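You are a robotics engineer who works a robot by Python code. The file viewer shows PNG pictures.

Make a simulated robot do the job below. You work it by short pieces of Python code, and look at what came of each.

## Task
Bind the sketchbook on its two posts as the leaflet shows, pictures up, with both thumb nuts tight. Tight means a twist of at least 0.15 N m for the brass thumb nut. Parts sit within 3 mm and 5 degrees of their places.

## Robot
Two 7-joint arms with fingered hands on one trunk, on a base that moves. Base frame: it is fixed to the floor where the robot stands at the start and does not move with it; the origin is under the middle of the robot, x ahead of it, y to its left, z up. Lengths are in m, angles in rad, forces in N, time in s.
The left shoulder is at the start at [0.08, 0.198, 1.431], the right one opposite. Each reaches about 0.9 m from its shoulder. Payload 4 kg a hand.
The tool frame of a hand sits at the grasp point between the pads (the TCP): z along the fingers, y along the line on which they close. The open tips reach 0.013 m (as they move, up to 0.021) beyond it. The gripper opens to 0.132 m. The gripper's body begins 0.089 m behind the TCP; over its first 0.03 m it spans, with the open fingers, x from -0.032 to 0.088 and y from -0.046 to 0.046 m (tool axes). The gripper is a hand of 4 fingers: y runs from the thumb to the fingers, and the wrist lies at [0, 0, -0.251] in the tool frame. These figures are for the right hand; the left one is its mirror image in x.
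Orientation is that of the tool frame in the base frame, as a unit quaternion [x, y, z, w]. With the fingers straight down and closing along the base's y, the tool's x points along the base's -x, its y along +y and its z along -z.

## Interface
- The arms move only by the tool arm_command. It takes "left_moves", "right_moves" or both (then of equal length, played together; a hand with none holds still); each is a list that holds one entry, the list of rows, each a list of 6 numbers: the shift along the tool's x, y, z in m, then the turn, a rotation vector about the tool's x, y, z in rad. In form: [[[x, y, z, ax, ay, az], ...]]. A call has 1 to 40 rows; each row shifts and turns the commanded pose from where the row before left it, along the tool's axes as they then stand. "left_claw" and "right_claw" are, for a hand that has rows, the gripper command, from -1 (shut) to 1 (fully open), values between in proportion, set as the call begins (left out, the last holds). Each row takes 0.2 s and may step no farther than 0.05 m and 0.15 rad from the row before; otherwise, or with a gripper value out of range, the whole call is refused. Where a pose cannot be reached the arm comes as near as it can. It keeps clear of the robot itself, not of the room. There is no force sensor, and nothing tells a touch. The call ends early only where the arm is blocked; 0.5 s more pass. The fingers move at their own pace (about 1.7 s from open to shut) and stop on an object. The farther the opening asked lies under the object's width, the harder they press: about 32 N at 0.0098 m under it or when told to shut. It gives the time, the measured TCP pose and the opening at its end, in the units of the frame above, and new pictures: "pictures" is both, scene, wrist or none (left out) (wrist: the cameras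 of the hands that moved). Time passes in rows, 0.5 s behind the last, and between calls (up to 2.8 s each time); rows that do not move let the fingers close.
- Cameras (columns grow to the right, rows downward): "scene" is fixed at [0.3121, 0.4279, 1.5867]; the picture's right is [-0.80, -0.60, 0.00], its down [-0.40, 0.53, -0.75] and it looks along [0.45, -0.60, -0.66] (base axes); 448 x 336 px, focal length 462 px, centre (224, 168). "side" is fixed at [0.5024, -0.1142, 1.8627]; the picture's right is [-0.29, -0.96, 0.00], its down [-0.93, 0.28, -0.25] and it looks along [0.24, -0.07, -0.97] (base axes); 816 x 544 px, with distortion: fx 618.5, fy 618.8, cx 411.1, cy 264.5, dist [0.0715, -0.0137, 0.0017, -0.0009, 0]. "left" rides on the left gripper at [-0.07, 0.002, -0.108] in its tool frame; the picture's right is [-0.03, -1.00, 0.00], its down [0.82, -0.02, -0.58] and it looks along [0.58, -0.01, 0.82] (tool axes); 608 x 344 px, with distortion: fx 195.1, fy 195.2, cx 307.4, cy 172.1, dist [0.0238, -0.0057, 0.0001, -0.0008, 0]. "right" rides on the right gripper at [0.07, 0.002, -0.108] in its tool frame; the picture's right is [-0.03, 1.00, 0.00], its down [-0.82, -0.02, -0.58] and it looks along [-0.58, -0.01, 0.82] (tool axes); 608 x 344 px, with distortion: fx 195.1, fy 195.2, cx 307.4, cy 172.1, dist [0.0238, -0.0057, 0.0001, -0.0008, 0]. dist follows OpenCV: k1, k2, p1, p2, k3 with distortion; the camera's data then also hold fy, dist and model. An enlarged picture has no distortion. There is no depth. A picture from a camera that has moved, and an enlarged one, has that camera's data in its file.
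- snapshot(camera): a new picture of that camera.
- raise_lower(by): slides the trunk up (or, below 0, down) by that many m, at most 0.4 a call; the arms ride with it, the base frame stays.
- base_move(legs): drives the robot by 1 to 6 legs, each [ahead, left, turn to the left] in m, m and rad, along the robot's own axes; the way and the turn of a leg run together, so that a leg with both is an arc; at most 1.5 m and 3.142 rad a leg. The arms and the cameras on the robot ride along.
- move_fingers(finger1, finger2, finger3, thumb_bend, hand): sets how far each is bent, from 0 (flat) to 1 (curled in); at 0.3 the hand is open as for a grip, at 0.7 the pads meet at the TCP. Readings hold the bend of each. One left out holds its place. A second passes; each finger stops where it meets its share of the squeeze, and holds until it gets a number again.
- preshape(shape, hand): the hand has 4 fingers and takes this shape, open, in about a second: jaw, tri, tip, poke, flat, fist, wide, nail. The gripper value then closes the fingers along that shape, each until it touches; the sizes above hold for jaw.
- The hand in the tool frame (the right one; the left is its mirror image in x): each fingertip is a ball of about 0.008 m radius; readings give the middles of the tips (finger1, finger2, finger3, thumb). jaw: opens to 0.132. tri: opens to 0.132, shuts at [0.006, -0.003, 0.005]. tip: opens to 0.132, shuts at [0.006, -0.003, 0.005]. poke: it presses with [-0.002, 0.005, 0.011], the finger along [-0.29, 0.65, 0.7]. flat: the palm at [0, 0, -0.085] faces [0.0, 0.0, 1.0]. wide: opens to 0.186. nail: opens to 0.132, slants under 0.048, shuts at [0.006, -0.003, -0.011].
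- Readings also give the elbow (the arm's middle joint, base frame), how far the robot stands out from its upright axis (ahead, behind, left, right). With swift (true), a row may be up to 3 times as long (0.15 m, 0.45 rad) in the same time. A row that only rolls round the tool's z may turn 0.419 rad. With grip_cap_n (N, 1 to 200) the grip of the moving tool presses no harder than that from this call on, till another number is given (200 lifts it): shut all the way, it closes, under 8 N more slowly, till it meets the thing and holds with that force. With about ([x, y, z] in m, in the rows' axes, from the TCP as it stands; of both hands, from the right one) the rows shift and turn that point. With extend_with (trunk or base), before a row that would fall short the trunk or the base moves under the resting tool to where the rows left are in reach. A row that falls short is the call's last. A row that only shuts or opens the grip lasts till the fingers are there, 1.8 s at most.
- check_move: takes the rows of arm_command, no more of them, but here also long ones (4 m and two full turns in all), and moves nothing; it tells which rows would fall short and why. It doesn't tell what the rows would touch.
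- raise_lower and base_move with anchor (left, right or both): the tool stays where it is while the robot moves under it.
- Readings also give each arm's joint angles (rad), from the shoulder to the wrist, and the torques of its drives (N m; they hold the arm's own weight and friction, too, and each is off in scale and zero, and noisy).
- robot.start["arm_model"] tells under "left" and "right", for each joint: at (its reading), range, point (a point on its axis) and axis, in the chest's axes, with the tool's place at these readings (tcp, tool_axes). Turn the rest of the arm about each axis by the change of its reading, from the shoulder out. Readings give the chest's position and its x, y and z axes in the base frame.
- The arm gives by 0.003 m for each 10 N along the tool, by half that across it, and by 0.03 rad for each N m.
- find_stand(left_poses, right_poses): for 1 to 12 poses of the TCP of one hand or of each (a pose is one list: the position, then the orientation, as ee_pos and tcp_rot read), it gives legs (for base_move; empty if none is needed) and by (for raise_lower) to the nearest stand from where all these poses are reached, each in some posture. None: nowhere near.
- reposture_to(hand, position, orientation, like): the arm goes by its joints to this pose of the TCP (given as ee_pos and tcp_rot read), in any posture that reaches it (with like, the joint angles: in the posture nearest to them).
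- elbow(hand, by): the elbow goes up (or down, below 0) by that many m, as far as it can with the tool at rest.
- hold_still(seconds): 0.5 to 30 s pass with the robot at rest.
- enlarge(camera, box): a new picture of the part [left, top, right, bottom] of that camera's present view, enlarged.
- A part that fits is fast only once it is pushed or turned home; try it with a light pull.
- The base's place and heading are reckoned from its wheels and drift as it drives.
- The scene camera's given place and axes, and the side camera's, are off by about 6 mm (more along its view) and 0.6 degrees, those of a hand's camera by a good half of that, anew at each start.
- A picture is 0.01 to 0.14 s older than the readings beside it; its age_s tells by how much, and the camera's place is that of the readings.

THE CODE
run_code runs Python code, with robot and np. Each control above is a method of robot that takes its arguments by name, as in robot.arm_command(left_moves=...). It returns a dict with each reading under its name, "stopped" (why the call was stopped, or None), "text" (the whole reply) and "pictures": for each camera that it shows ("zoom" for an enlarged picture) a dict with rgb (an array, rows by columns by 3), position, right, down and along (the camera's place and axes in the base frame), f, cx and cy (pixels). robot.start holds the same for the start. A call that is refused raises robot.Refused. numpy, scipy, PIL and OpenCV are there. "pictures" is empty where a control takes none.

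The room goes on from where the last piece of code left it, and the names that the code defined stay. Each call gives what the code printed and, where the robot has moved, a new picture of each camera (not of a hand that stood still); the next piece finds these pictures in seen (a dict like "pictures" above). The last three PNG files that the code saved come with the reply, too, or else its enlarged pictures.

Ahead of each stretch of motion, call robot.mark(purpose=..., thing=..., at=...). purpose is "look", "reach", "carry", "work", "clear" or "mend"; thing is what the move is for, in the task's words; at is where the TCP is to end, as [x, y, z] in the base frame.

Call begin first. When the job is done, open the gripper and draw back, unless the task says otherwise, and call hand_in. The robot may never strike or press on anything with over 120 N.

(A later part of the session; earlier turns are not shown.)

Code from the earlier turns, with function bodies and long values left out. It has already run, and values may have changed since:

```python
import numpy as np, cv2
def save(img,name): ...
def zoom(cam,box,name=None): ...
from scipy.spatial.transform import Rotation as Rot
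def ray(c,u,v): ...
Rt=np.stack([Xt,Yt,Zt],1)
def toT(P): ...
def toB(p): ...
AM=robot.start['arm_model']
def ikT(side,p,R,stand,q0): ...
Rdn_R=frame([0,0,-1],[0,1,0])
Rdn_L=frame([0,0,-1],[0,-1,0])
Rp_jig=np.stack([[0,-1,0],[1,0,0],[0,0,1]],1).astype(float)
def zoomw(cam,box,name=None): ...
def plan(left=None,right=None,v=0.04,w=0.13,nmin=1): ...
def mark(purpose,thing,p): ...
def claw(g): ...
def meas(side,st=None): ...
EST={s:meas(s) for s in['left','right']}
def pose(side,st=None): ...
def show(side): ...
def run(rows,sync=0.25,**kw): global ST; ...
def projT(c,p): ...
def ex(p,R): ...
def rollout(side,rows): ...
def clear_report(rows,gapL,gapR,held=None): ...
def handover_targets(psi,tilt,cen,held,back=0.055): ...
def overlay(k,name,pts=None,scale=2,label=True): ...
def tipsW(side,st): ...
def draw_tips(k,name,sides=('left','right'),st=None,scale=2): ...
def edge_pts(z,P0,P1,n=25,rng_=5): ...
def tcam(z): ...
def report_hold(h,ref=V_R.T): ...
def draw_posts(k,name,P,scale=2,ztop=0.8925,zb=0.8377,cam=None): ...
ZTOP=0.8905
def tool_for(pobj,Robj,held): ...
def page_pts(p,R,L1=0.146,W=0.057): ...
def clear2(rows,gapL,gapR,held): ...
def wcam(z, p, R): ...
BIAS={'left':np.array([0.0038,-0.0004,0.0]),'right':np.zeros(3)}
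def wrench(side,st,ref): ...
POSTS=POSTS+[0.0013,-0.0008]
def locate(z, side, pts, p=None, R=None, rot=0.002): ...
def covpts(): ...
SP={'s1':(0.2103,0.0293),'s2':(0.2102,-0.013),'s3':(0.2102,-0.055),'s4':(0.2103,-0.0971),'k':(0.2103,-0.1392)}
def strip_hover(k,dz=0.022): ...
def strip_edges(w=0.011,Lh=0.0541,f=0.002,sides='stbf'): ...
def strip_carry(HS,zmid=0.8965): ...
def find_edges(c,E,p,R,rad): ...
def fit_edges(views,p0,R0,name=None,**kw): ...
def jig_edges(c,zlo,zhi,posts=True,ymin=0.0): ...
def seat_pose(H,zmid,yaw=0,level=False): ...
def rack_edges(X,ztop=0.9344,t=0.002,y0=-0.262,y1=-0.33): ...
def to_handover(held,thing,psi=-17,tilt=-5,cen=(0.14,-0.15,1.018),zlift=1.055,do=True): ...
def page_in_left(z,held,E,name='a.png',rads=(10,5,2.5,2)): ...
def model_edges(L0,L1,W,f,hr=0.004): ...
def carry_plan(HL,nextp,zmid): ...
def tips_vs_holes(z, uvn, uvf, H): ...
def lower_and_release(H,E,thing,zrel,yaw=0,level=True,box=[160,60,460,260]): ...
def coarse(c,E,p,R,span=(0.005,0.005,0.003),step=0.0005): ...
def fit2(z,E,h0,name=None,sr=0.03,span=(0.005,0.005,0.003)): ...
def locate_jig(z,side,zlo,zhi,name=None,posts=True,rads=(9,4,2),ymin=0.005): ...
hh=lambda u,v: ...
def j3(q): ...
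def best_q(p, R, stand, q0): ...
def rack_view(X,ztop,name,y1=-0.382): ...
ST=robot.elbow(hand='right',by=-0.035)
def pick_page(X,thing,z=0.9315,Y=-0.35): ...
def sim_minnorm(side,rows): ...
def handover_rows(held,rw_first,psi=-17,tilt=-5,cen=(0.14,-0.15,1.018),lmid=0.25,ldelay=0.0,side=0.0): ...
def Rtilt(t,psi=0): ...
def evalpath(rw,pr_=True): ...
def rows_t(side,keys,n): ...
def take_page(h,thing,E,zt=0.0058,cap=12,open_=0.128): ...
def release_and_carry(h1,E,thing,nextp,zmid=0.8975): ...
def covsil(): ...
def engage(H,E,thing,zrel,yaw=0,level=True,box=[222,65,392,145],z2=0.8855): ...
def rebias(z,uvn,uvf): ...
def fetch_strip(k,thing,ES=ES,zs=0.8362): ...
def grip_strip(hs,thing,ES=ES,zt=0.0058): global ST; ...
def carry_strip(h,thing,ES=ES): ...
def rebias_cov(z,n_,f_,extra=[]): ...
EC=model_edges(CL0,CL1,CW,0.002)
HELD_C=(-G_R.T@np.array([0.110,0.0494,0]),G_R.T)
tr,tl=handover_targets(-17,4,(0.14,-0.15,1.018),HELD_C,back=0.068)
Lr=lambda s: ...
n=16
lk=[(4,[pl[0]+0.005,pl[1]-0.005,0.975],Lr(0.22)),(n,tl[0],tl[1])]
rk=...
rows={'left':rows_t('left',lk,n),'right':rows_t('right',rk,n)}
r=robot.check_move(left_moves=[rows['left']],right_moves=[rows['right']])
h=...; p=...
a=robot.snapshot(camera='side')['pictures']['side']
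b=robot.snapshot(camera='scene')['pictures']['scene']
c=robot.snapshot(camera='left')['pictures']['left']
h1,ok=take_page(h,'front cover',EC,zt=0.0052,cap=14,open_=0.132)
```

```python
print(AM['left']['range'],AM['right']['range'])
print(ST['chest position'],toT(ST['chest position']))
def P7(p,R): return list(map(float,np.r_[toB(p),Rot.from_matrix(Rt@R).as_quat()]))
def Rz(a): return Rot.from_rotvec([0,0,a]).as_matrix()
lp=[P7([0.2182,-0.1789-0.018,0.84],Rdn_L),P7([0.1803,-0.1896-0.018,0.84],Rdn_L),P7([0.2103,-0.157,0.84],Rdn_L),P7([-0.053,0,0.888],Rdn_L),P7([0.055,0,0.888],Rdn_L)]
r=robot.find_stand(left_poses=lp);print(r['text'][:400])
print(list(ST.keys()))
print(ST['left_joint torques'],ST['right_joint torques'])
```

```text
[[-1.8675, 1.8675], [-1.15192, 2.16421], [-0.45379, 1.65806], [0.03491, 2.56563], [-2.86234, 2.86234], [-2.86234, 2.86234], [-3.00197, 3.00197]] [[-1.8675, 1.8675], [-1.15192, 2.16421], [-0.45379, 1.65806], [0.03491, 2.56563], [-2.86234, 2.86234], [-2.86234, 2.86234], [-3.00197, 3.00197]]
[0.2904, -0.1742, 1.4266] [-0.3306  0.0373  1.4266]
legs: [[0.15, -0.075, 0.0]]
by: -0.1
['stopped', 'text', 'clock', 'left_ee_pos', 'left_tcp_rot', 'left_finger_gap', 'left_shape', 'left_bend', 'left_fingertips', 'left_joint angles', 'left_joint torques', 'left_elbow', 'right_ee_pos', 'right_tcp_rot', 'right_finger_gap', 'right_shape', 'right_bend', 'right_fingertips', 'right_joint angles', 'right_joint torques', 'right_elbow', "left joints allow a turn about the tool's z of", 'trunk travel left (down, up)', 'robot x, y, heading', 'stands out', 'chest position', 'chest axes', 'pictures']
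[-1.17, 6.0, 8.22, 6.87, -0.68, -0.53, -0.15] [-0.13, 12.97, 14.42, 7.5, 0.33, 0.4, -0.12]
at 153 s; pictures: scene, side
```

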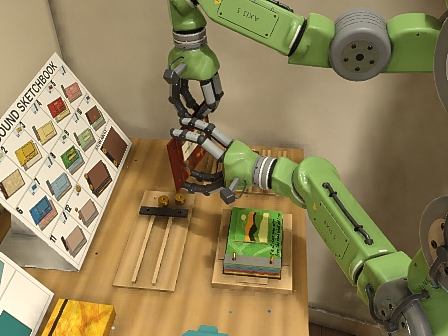

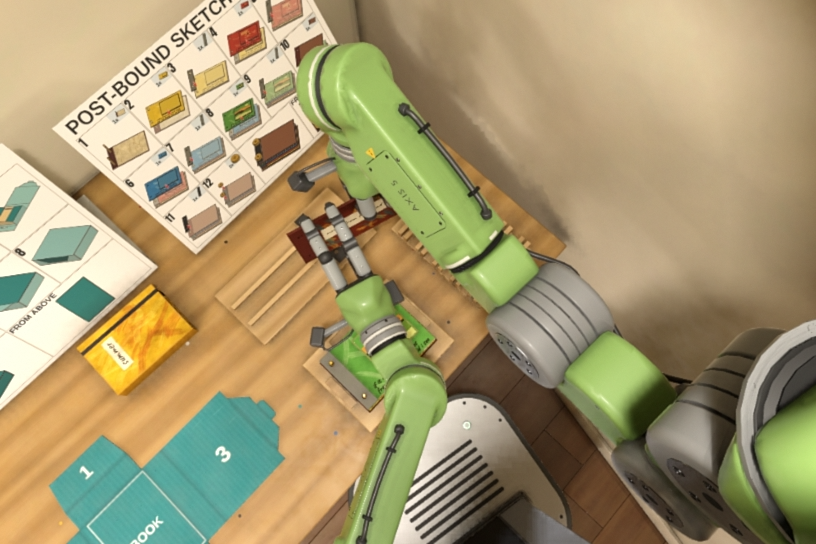

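```python
cR=Rt.T@np.array(ST['chest axes']).T;hd=np.arctan2(cR[1,0],cR[0,0]);print(hd,cR.round(3))
cp=toT(ST['chest position'])
np.set_printoptions(linewidth=170,suppress=True)
qL=[-0.3,0.3,0.3,1.0,0,0.5,0];
for zc in(1.427,1.39,1.35,1.31,1.27):
    print('chest',zc)
    for nm,p in[('k',(0.2103,-0.157,0.84)),('n1',(0.2182,-0.179,0.838)),('n1o',(0.2182,-0.197,0.838)),('n2',(0.1803,-0.19,0.838)),('far',(0.037,0,0.888)),('near',(-0.035,0,0.888))]:
        q,e=ikT('left',p,Rdn_L,(cp[0],cp[1],hd,zc),ST['left_joint angles']);q2,e2=ikT('right',p,Rdn_R,(cp[0],cp[1],hd,zc),ST['right_joint angles'])
        print(' ',nm,'L',q.round(2),round(e,4),' R',q2.round(2),round(e2,4))
print(ST["left joints allow a turn about the tool's z of"],ST['trunk travel left (down, up)'],ST['stands out'])
```

```text
-0.2155277640266592 [[ 0.977  0.214  0.002]
 [-0.214  0.977 -0.001]
 [-0.002  0.     1.   ]]
chest 1.427
  k L [-0.51  1.08 -0.24  0.27  2.78  1.3   0.36] 0.009  R [-0.25  0.44  0.28  0.69  2.63  1.7   2.65] 0.0
  n1 L [-0.53  1.18 -0.3   0.16  2.82  1.21  0.42] 0.0263  R [-0.2   0.5   0.24  0.64  2.64  1.66  2.63] 0.0001
  n1o L [-0.55  0.85 -0.09  0.57  2.7   1.54  0.33] 0.0341  R [-0.17  0.5   0.24  0.63  2.64  1.66  2.59] 0.0001
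  n2 L [-0.59  1.07 -0.23  0.28  2.78  1.31  0.44] 0.0123  R [-0.18  0.26  0.41  0.79  2.59  1.77  2.56] 0.0001
  far L [-0.5  -0.35  0.62  1.49  2.37  2.2  -0.06] 0.0  R [-0.69 -0.24  0.7   1.25  2.41  2.13  2.88] 0.0
  near L [-0.67 -0.5   0.59  1.68  2.36  2.21  0.1 ] 0.0  R [-0.8  -0.47  0.76  1.44  2.4   2.15  2.98] 0.0001
chest 1.39
  k L [-0.51  0.8   0.05  0.51  2.65  1.63  0.23] 0.0001  R [-0.25  0.36  0.42  0.75  2.55  1.86  2.58] 0.0001
  n1 L [-0.53  1.14 -0.24  0.27  2.75  1.38  0.35] 0.0104  R [-0.2   0.41  0.39  0.71  2.57  1.82  2.55] 0.0001
  n1o L [-0.55  1.21 -0.28  0.2   2.78  1.32  0.4 ] 0.0212  R [-0.17  0.41  0.39  0.7   2.57  1.82  2.52] 0.0001
  n2 L [-0.59  0.82  0.03  0.49  2.66  1.61  0.32] 0.0001  R [-0.18  0.2   0.53  0.85  2.52  1.92  2.48] 0.0
  far L [-0.5  -0.4   0.74  1.51  2.26  2.35 -0.17] 0.0  R [-0.69 -0.3   0.84  1.25  2.33  2.26  2.8 ] 0.0001
  near L [-0.67 -0.55  0.71  1.7   2.25  2.37 -0.01] 0.0001  R [-0.8  -0.53  0.88  1.46  2.31  2.29  2.89] 0.0
chest 1.35
  k L [-0.51  0.68  0.22  0.62  2.56  1.84  0.14] 0.0  R [-0.25  0.3   0.55  0.79  2.47  2.01  2.5 ] 0.0
  n1 L [-0.53  0.89  0.04  0.48  2.63  1.69  0.23] 0.0001  R [-0.2   0.34  0.52  0.76  2.49  1.98  2.48] 0.0
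  n1o L [-0.55  1.14 -0.2   0.34  2.7   1.52  0.32] 0.0019  R [-0.17  0.35  0.52  0.75  2.49  1.98  2.44] 0.0
  n2 L [-0.59  0.69  0.19  0.63  2.56  1.83  0.22] 0.0  R [-0.18  0.14  0.67  0.87  2.45  2.06  2.41] 0.0
  far L [-0.5  -0.46  0.9   1.49  2.14  2.52 -0.29] 0.0  R [-0.69 -0.35  1.    1.23  2.23  2.4   2.71] 0.0
  near L [-0.67 -0.62  0.88  1.69  2.12  2.54 -0.14] 0.0  R [-0.8  -0.59  1.03  1.45  2.2   2.44  2.78] 0.0
chest 1.31
  k L [-0.51  0.61  0.34  0.69  2.47  2.01  0.05] 0.0  R [-0.25  0.26  0.68  0.79  2.4   2.15  2.42] 0.0
  n1 L [-0.53  0.77  0.21  0.58  2.53  1.9   0.13] 0.0  R [-0.2   0.3   0.65  0.76  2.41  2.12  2.4 ] 0.0
  n1o L [-0.55  0.9   0.1   0.5   2.57  1.82  0.19] 0.0  R [-0.17  0.3   0.66  0.75  2.42  2.12  2.37] 0.0
  n2 L [-0.59  0.63  0.31  0.7   2.48  2.01  0.14] 0.0  R [-0.18  0.1   0.79  0.87  2.36  2.2   2.33] 0.0
  far L [-0.5  -0.54  1.11  1.43  2.02  2.67 -0.41] 0.0  R [-0.69 -0.4   1.18  1.17  2.13  2.54  2.61] 0.0
  near L [-0.67 -0.72  1.11  1.62  2.    2.7  -0.26] 0.0001  R [-0.8  -0.66  1.22  1.41  2.09  2.59  2.67] 0.0
chest 1.27
  k L [-0.51  0.58  0.44  0.72  2.38  2.17 -0.04] 0.0  R [-0.25  0.23  0.81  0.77  2.31  2.28  2.34] 0.0
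  n1 L [-0.53  0.72  0.33  0.63  2.44  2.07  0.04] 0.0  R [-0.2   0.27  0.78  0.74  2.33  2.25  2.32] 0.0
  n1o L [-0.55  0.82  0.24  0.56  2.48  2.    0.1 ] 0.0001  R [-0.17  0.27  0.78  0.74  2.33  2.25  2.29] 0.0
  n2 L [-0.59  0.6   0.42  0.73  2.39  2.17  0.05] 0.0  R [-0.18  0.07  0.95  0.82  2.29  2.32  2.25] 0.0
  far L [-0.5  -0.64  1.37  1.31  1.92  2.78 -0.51] 0.0001  R [-0.69 -0.45  1.37  1.08  2.03  2.66  2.5 ] 0.0
  near L [-0.67 -0.84  1.36  1.53  1.89  2.82 -0.37] 0.0001  R [-0.8  -0.73  1.42  1.33  1.97  2.72  2.55] 0.0
[4.712, -1.571] [-0.835, 0.005] [0.58, 0.275, 0.309, 0.275]
at 153 s; pictures: none, as the robot has not moved
```

```python
HL,ok=release_and_carry(h1,EC,'front cover',(0.09,-0.36,1.035));print(ok)
if ok:
    z=zoomw('left',[222,65,392,145]);save(cv2.resize(z['rgb'],None,fx=2,fy=2,interpolation=cv2.INTER_CUBIC),'a.png')
    p,R=pose('left');c=wcam(z,p+BIAS['left'],R);print('cover corners expected',[((projT(c,q)+0.5)*2-0.5).round() for q in covsil()],'posts',[((projT(c,np.r_[q,ZTOP])+0.5)*2-0.5).round() for q in POSTS])
```

```text
right p [ 0.1293 -0.1982  1.0692] d [0.5 0.5 1.6] dR [0.04 0.01 0.18] gap 0.0208 q [-0.143, -0.157, 1.407, 0.698, 2.007, 2.704, 2.218]
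edges 110 median px 0.17 inliers 90
origin in tool (mm) [-34.57   0.8    5.15] turn (deg, tool axes) [-0.49 -0.11 -0.57]
0.1103
hand-hand 0.018 left-rack 0.011 right-rack 0.078 right-wall 0.053
 right-page [0.003 0.003 0.003 0.004 0.005 0.008 0.01  0.009 0.009 0.009 0.012 0.018 0.025 0.032 0.04  0.048] 0.0029327332576655277
 posts [0.045 0.046 0.047 0.048 0.049 0.05  0.046 0.044 0.036 0.028 0.02  0.012 0.009 0.007] 0.006680516756032252
every row is in reach
left fin
left p [-0.0034 -0.0363  0.901 ] d [-1.   1.7 -1.4] dR [ 0.04 -0.08  0.17] gap 0.1104 q [-0.665, -0.349, 0.592, 1.578, 2.311, 2.276, 0.047]
right p [ 0.0893 -0.359   1.0325] d [-0.7  1.  -2.5] dR [ 0.27 -0.24 -0.05] gap 0.0207 q [0.239, -0.244, 1.389, 0.74, 2.232, 2.405, 1.775]
edges 123 median px 0.13 inliers 111
origin in tool (mm) [-34.87   0.63   5.46] turn (deg, tool axes) [-0.15 -0.66 -0.62]
True
cover corners expected [array([101.,  76.]), array([1103.,   98.])] posts [array([1009.,  360.]), array([195., 346.])]
at 158 s; pictures: scene, right, left, side, c.png, b.png, a.png
```

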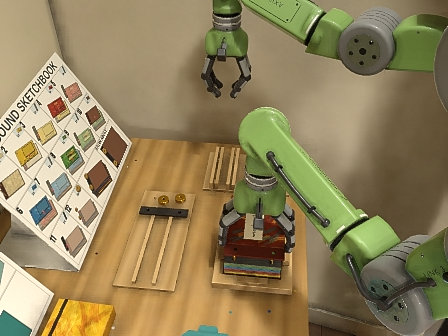

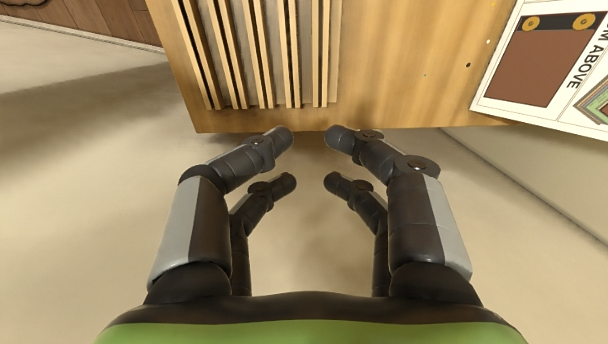

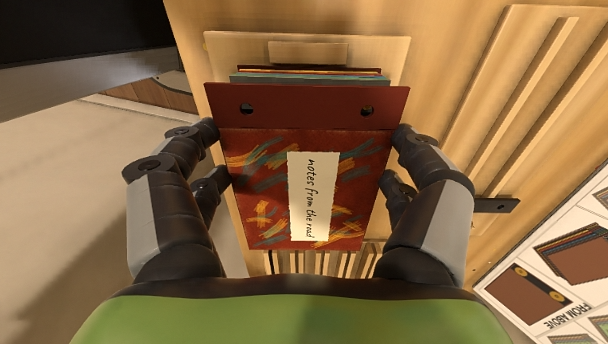

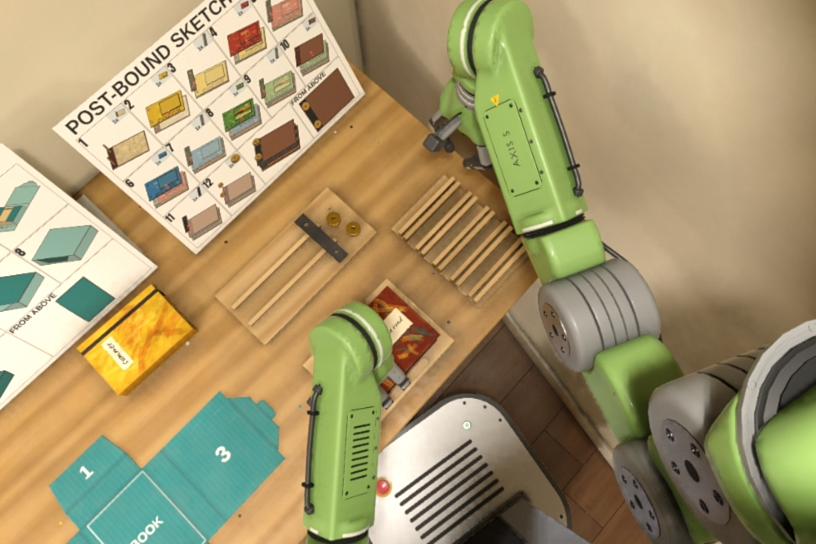

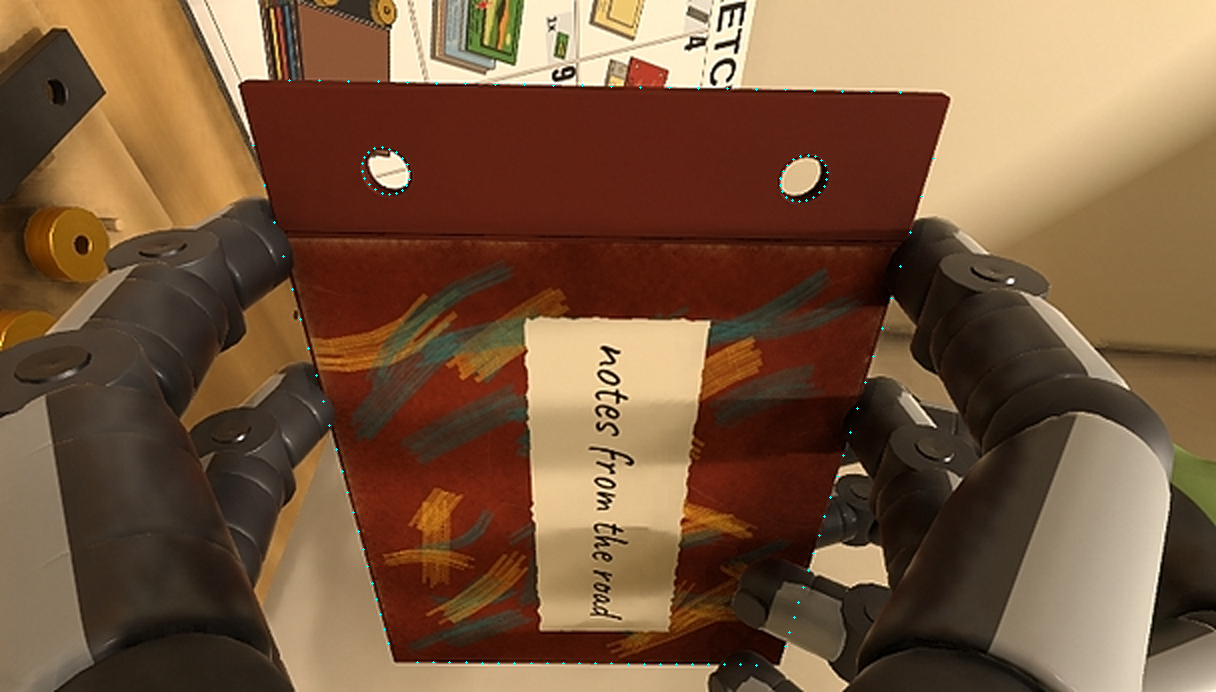

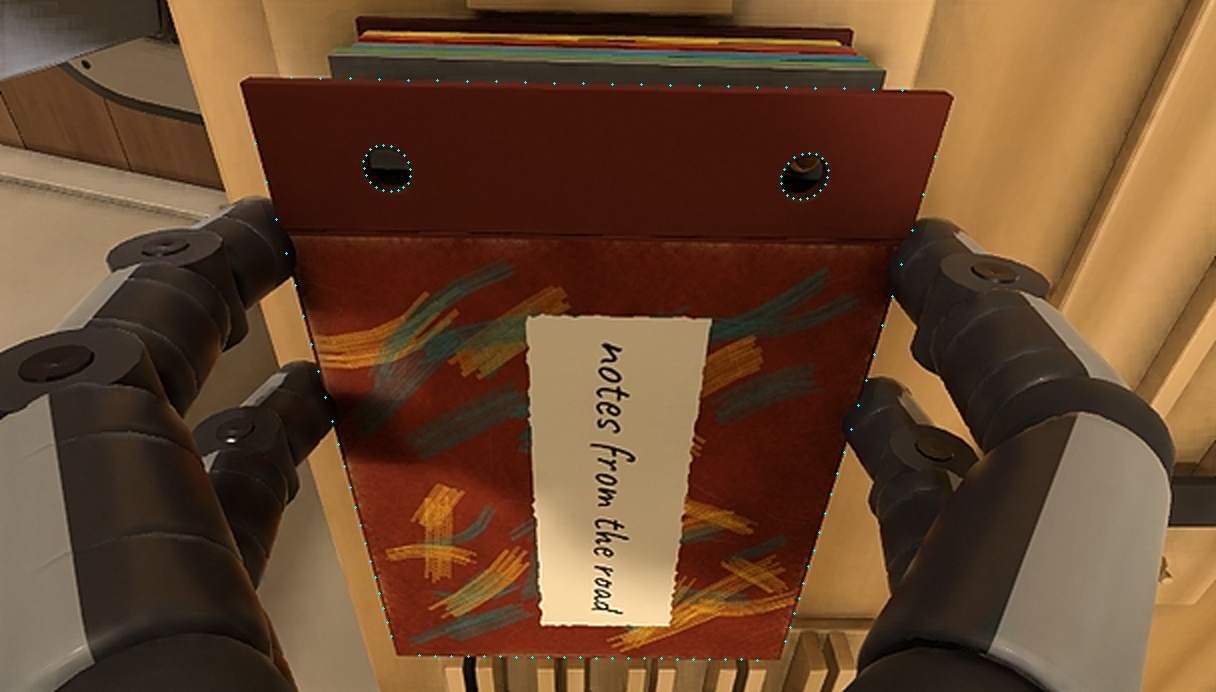

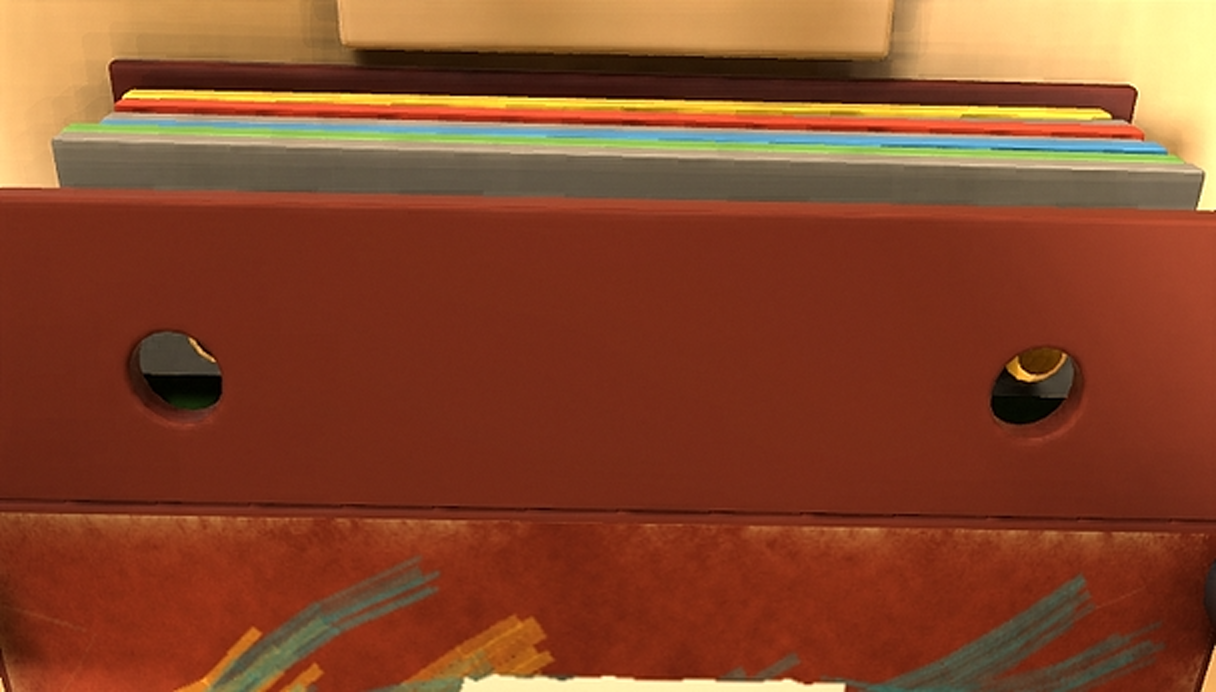

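```python
x=rebias_cov(z,(109,59),(1137,86),[(0,(1040,357))]);print(BIAS)
p,R=pose('left');t=seat_pose(HL,0.8945,0,True);print((t[0]-p)*1000,np.degrees(Rot.from_matrix(t[1]@R.T).as_rotvec()))
c=wcam(z,p+x[:3],R);print([((projT(c,np.r_[q,ZTOP])+0.5)*2-0.5).round() for q in POSTS])
```

```text
res [-0.9  2.  -2.   0.4  2.2 -1.8] shift mm [ 2.    1.11 -3.17] turn [-0.04  0.06  0.05]
{'left': array([ 0.002 ,  0.0011, -0.0022]), 'right': array([0., 0., 0.])}
[1.7394 1.4692 0.1305] [-0.5489  0.3391 -0.0525]
[array([1044.,  353.]), array([205., 339.])]
at 158 s; pictures: none, as the robot has not moved
```

```python
zn=zoomw('left',[222,85,290,135]);zf=zoomw('left',[335,85,403,135])
p,R=pose('left')
for zz,nm in((zn,'a.png'),(zf,'b.png')):
    img=cv2.resize(zz['rgb'],None,fx=2,fy=2,interpolation=cv2.INTER_CUBIC);img=np.clip(255*(img/255.)**0.7,0,255).astype(np.uint8)
    c=wcam(zz,p+x[:3],R);a=np.linspace(0,2*np.pi,24,endpoint=False)
    for q in POSTS:
        for rr,zq in((0.0022,ZTOP),(0.003,ZTOP-0.001)):
            for u in (projT(c,np.stack([q[0]+rr*np.cos(a),q[1]+rr*np.sin(a),0*a+zq],1))+0.5)*2-0.5: cv2.circle(img,(int(round(u[0])),int(round(u[1]))),1,(0,255,255),-1)
    save(img,nm)
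```

```text
at 158 s; pictures: a.png, b.png
```

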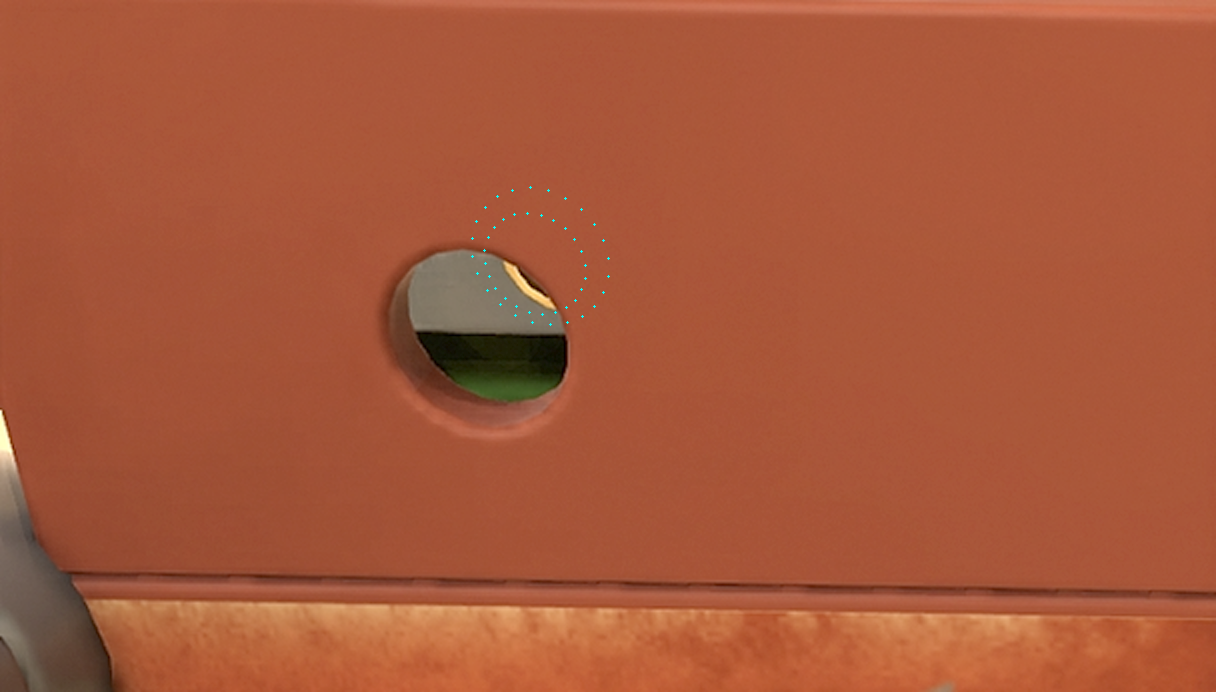

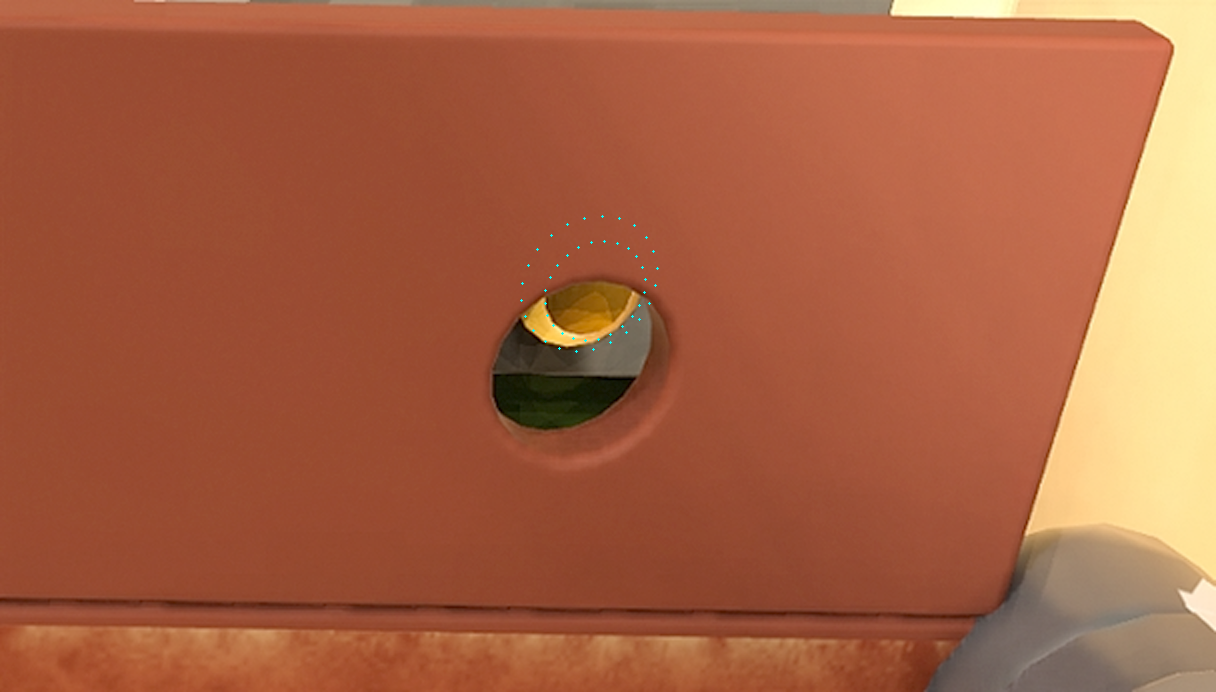

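```python
def conv(za,uv,zb):
    ca,cb=tcam(za),tcam(zb);o,d=ray(ca,*uv);return projT(cb,toT(o+d*0.1))
un=conv(zn,hh(552,248),z);uf=conv(zf,hh(593,287),z);print(un*2,uf*2)
tips_vs_holes(z,un,uf,HL)
cn,cf=covsil()
x=locate(z,'left',[(np.r_[POSTS[1],ZTOP],*un),(np.r_[POSTS[0],ZTOP],*uf)],rot=0.001)
BIAS['left']=x[:3].copy();p,R=pose('left');t=seat_pose(HL,0.8945,0,True);print((t[0]-p)*1000)
```

```text
[213.5335 330.1847] [1042.575   350.3523]
tops in object frame (eL,eW,n) mm [ -1.5 -34.   -4.8] [-1.2 38.  -4.7]
res [-0.   1.4  0.  -1.4] shift mm [ 1.65  1.16 -1.51] turn [-0.    0.01  0.03]
[ 2.0924  1.4114 -0.5323]
at 158 s; pictures: none, as the robot has not moved
```

```python
HL,z=engage(HL,EC,'front cover',0.879)
```

```text
left p [ 0.0002 -0.0349  0.8927] d [ 0.5  1.7 -0.2] dR [-0.05  0.01  0.16] gap 0.1104 q [-0.649, -0.333, 0.564, 1.564, 2.351, 2.232, 0.061]
force [-0.032   2.8205  3.8365]
edges 120 median px 0.24 inliers 109
origin in tool (mm) [-34.83   0.87   4.96] turn (deg, tool axes) [-0.19 -1.28 -0.63]
at 160 s; pictures: scene, left, side, a.png
```

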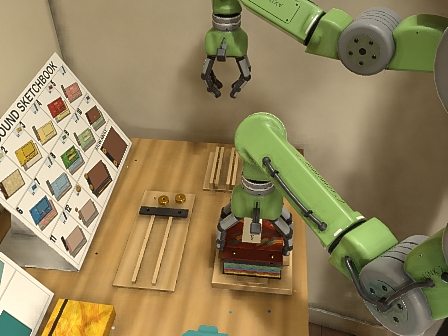

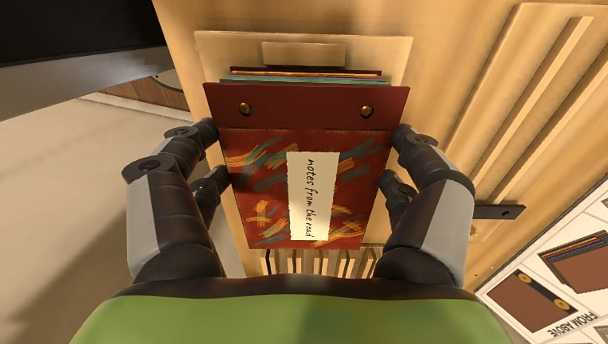

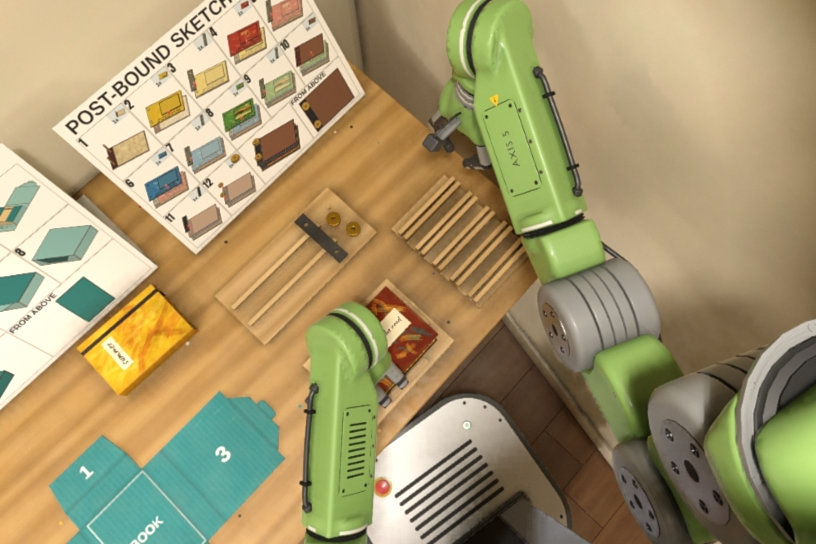

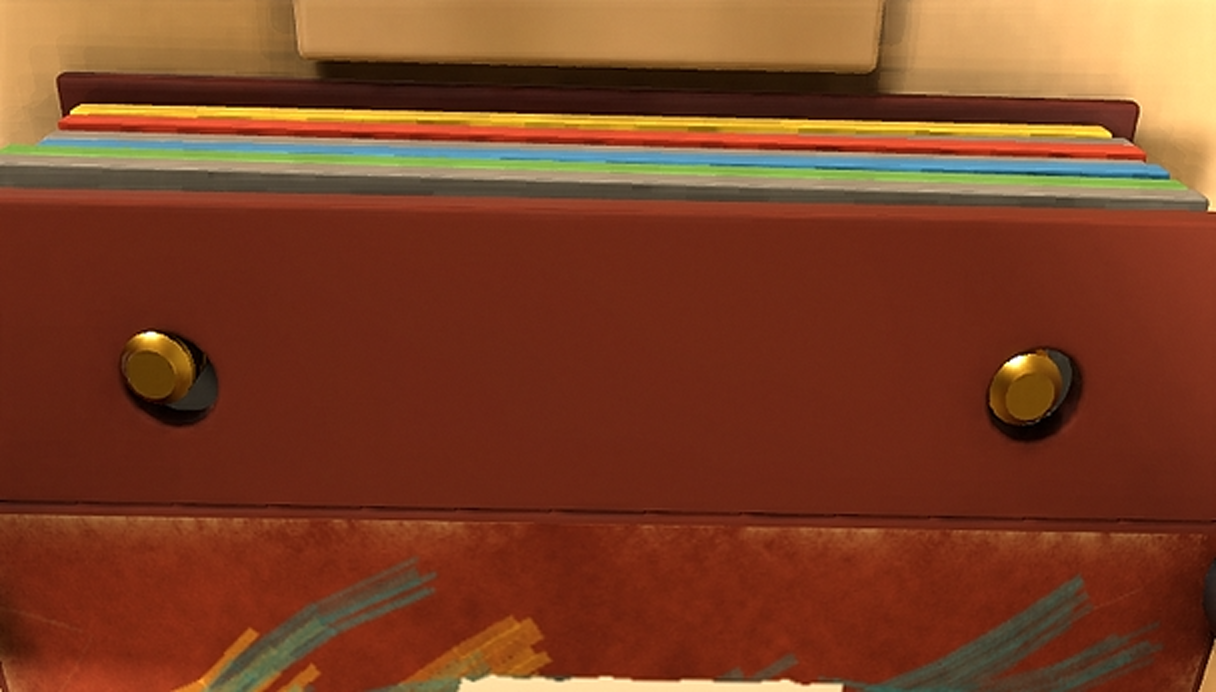

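```python
tips_vs_holes(z,hh(153,374),hh(1030,397),HL);rebias(z,hh(153,374),hh(1030,397))
z=lower_and_release(HL,EC,'front cover',0.876)
s=zoom('scene',[218,228,302,291]);save(cv2.resize(s['rgb'],None,fx=2,fy=2,interpolation=cv2.INTER_CUBIC),'c.png')
```

```text
tops in object frame (eL,eW,n) mm [ -0.7 -36.8   3.5] [-0.2 35.2  3.8]
res [-0.   1.7  0.  -1.7] shift mm [ 2.74  0.82 -0.5 ] turn [-0.    0.01  0.04]
left p [-0.0002 -0.0359  0.8833] d [0.9 0.3 1.1] dR [0.16 0.07 0.18] gap 0.1104 q [-0.644, -0.326, 0.532, 1.56, 2.389, 2.176, 0.091]
force [-0.8244 -1.3201 -1.1927]
edges 118 median px 0.25 inliers 89
origin in tool (mm) [-34.78   0.74   5.15] turn (deg, tool axes) [-0.23 -1.02 -0.6 ]
left p [-0.0001 -0.0358  0.8834] d [1.  0.3 1.2] dR [0.16 0.07 0.18] gap 0.1281 q [-0.644, -0.326, 0.532, 1.562, 2.389, 2.176, 0.091]
at 161 s; pictures: scene, left, side, b.png, a.png, c.png
```

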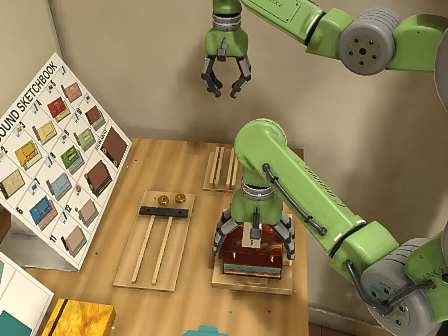

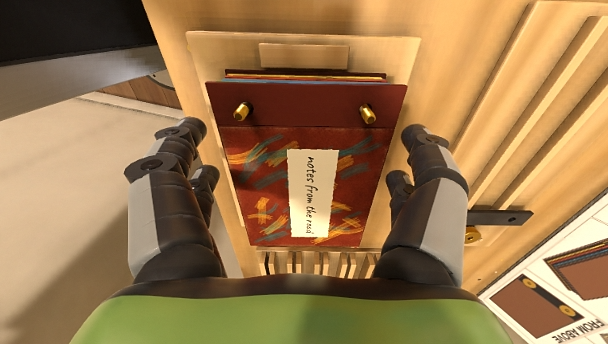

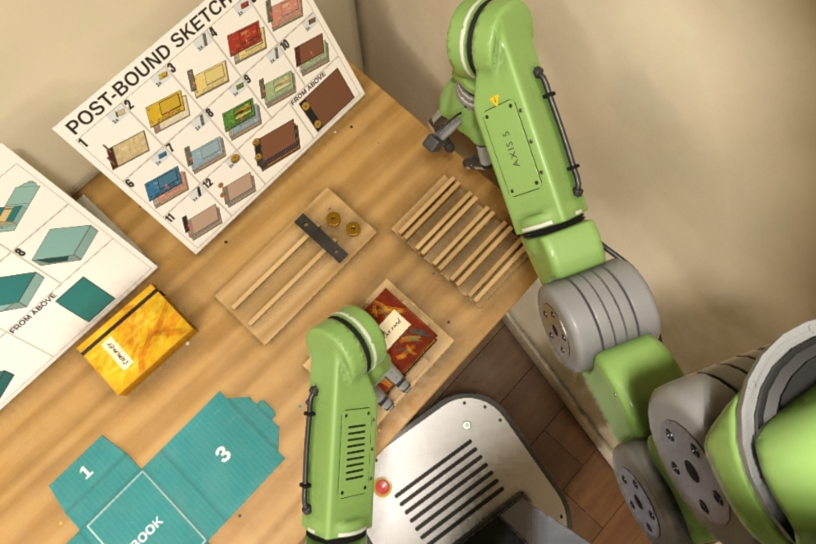

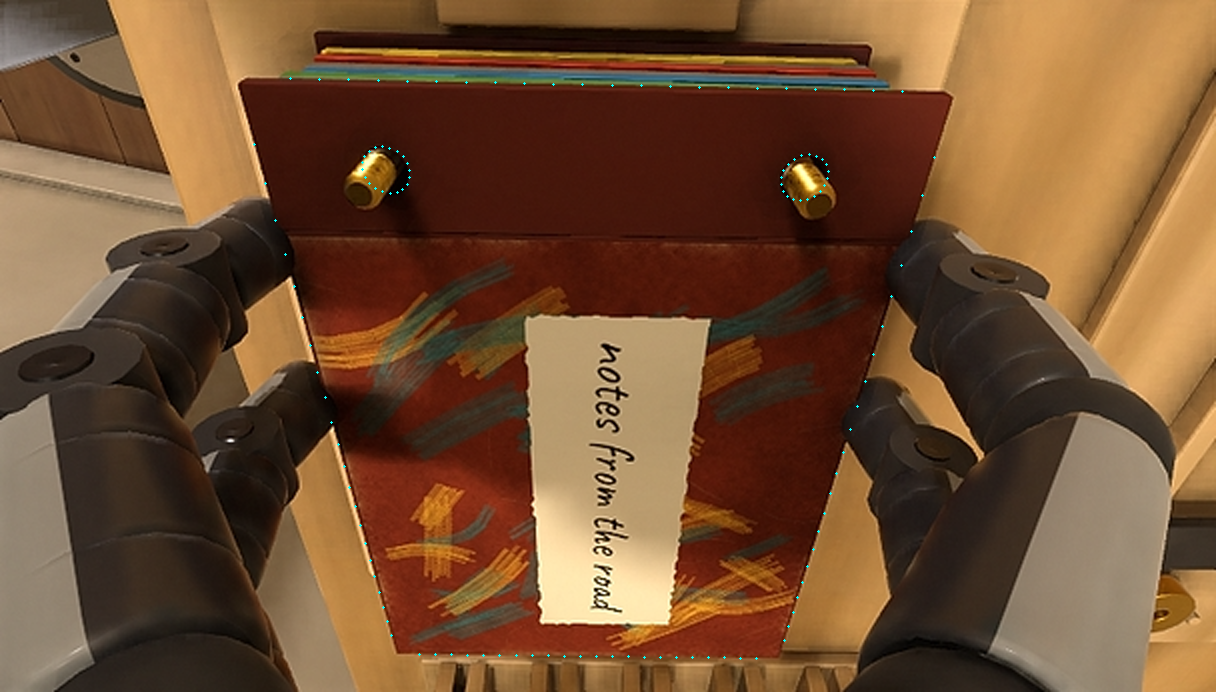

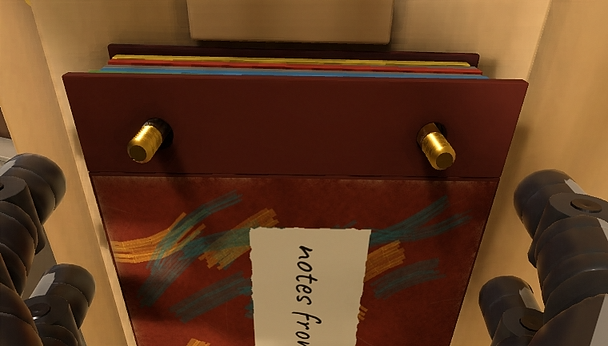

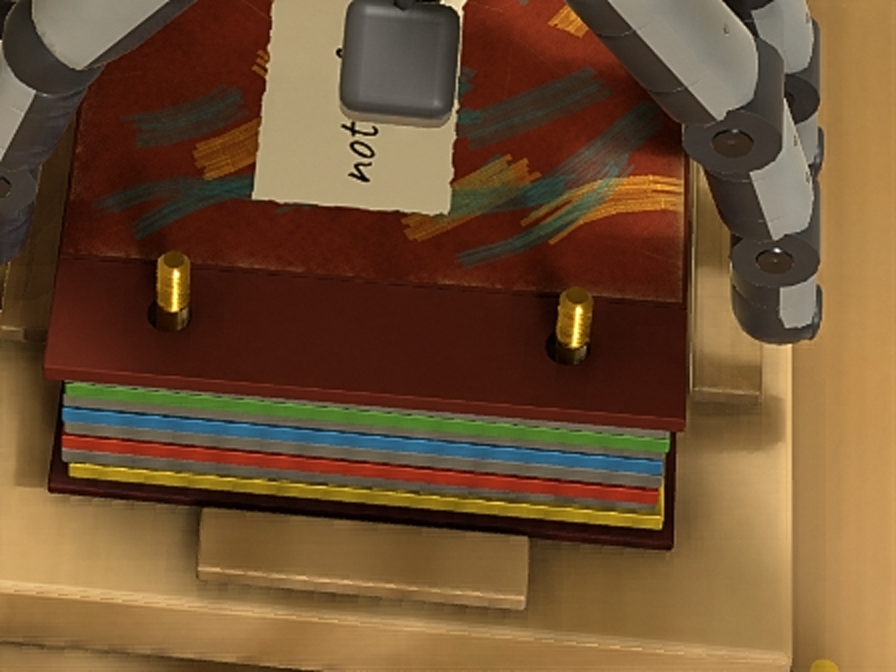

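```python
rebias(z,(137,153),(445,161))
zz=zoomw('left',[160,60,460,260]);hc=fit2(zz,EC,(HL[0]+[0,0,0.007],HL[1]),name='a.png',sr=0.08)
p,R=pose('left');pt=p+BIAS['left'];print('cover',pt+R@hc[0],np.degrees(Rot.from_matrix(R@hc[1]@Rp_jig.T).as_rotvec()))
print(EC[0],EC[-1],ST['chest position'],ST['trunk travel left (down, up)'])
s=zoom('side',[290,180,390,270]);save(s['rgb'],'b.png')
```

```text
res [-0.   1.4  0.  -1.4] shift mm [ 3.54  0.58 -1.18] turn [-0.    0.01  0.02]
edges 123 median px 0.14 inliers 103
origin in tool (mm) [-34.97   1.04   8.12] turn (deg, tool axes) [-0.15 -1.46 -0.84]
cover [ 0.0018 -0.0008  0.8722] [ 0.1794 -0.0349  0.21  ]
((-0.0135, np.float64(-0.050512), -0.002), (0, 1, 0)) ((np.float64(0.0038042260651806143), np.float64(-0.03723606797749979), 0.002), (np.float64(0.3090169943749476), np.float64(0.9510565162951535), 0)) [0.2905, -0.1747, 1.4265] [-0.835, 0.005]
at 161 s; pictures: a.png, b.png
```

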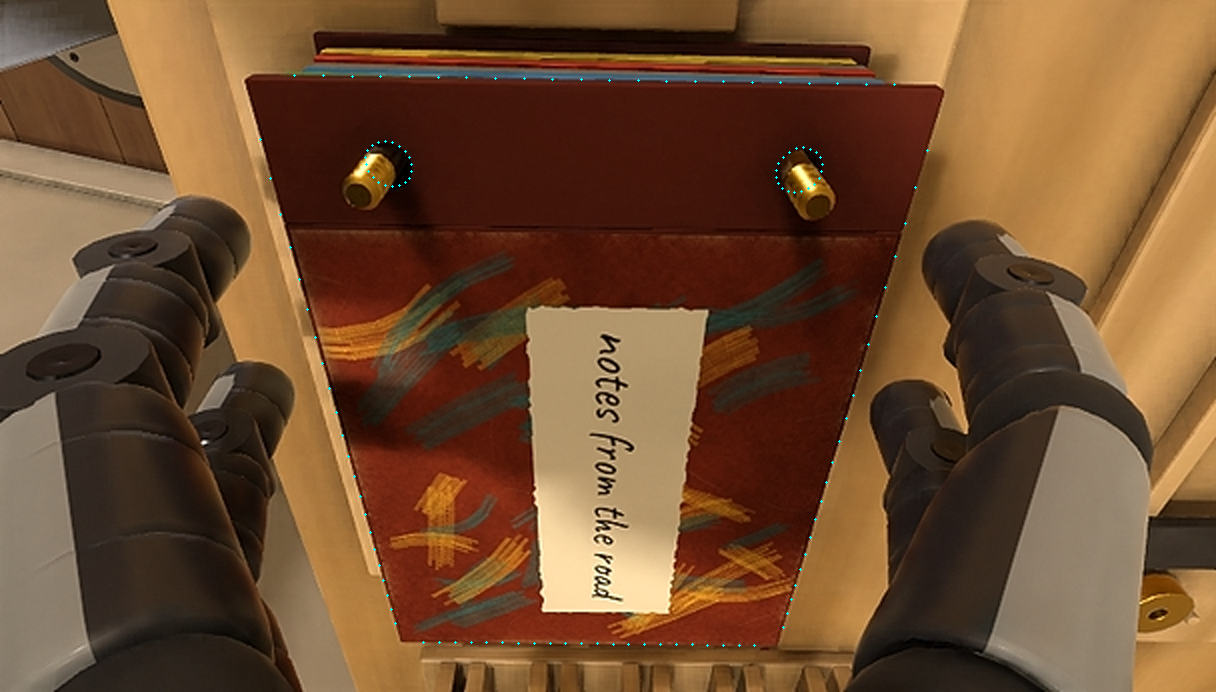

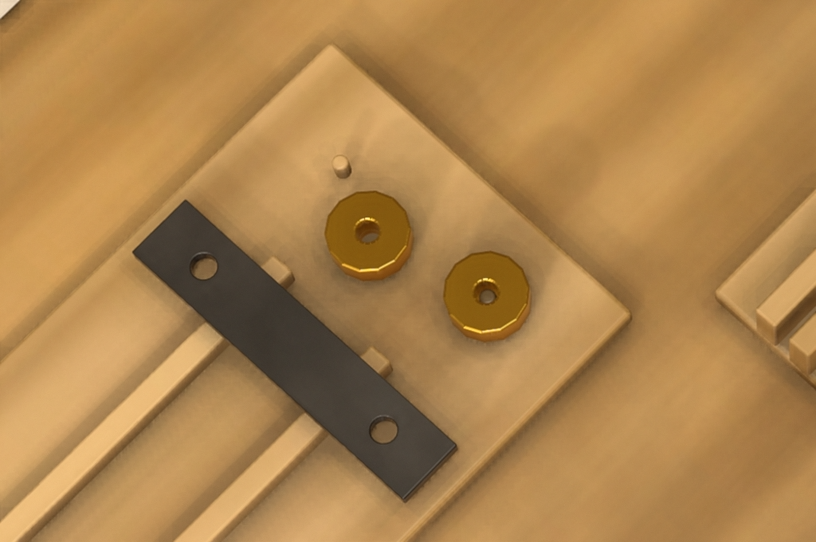

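```python
DZ=0.085
p,R=pose('left');t=strip_hover('k')+[0,0,DZ]
wp=[([p[0],p[1],0.908],Rdn_L,0.03),([p[0]+0.03,p[1]+0.15*(t[1]-p[1]),0.928],Rdn_L),([t[0]-0.06,t[1]-0.25*(t[1]-p[1]),t[2]+0.002],Rdn_L),(t,Rdn_L,0.03)]
rows=plan(left=wp);clear2(rows,0.128,0.02,None)
r=robot.check_move(left_moves=[rows['left']]);print(r['text'][:60])
if 'every row is in reach' in r['text']:
    mark('reach','black strip',strip_hover('k',0));run(rows,sync=0,left_claw=claw(0.126))
    c0=np.array(ST['chest position']);m0={s:meas(s) for s in('left','right')}
    ST=robot.raise_lower(by=-DZ);print(ST['stopped'],np.array(ST['chest position'])-c0)
    for s in('left','right'):
        EST[s]=(EST[s][0]-[0,0,DZ],EST[s][1]);show(s)
    ESk=strip_edges(sides='tbf',f=0.0025)
    z=zoomw('left',[215,85,405,190]);p,R=pose('left');pt=p+BIAS['left']
    h0=(R.T@(np.array([*SP['k'],0.837])-pt),R.T@Rp_jig);print(h0[0])
    hs=fit2(z,ESk,h0,name='b.png',sr=0.01,span=(0.006,0.006,0.004))
```

```text
hand-hand 0.093 left-rack 0.047 right-rack 0.078 right-wall 0.053
 posts [0.049 0.058 0.067 0.077 0.086 0.097 0.108 0.12  0.129 0.139 0.148 0.158 0.162 0.165] 0.022084579910345625
every row is in reach
left fingertips at the last pose, as n
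left p [ 0.2064 -0.1584  0.9495] d [-0.4 -0.6 -0.4] dR [-0.1  -0.06 -0.05] gap 0.1265 q [-0.511, 0.618, 0.269, 0.771, 2.463, 2.033, 0.049]
None [ 0.0016 -0.0002 -0.0868]
left p [ 0.2069 -0.159   0.8633] d [ 0.2 -1.2 -1.6] dR [-0.1  -0.06 -0.05] gap 0.1265 q [-0.513, 0.621, 0.255, 0.785, 2.461, 2.037, 0.047]
right p [ 0.0904 -0.3609  0.9507] d [ 0.4 -0.9  0.7] dR [ 0.27 -0.24 -0.05] gap 0.0207 q [0.239, -0.257, 1.417, 0.719, 2.241, 2.393, 1.784]
[-0.018   0.      0.0267]
edges 83 median px 0.28 inliers 68
origin in tool (mm) [-20.53   0.89  24.94] turn (deg, tool axes) [-0.1  -1.48 -0.58]
at 166 s; pictures: scene, right, left, side, b.png
```

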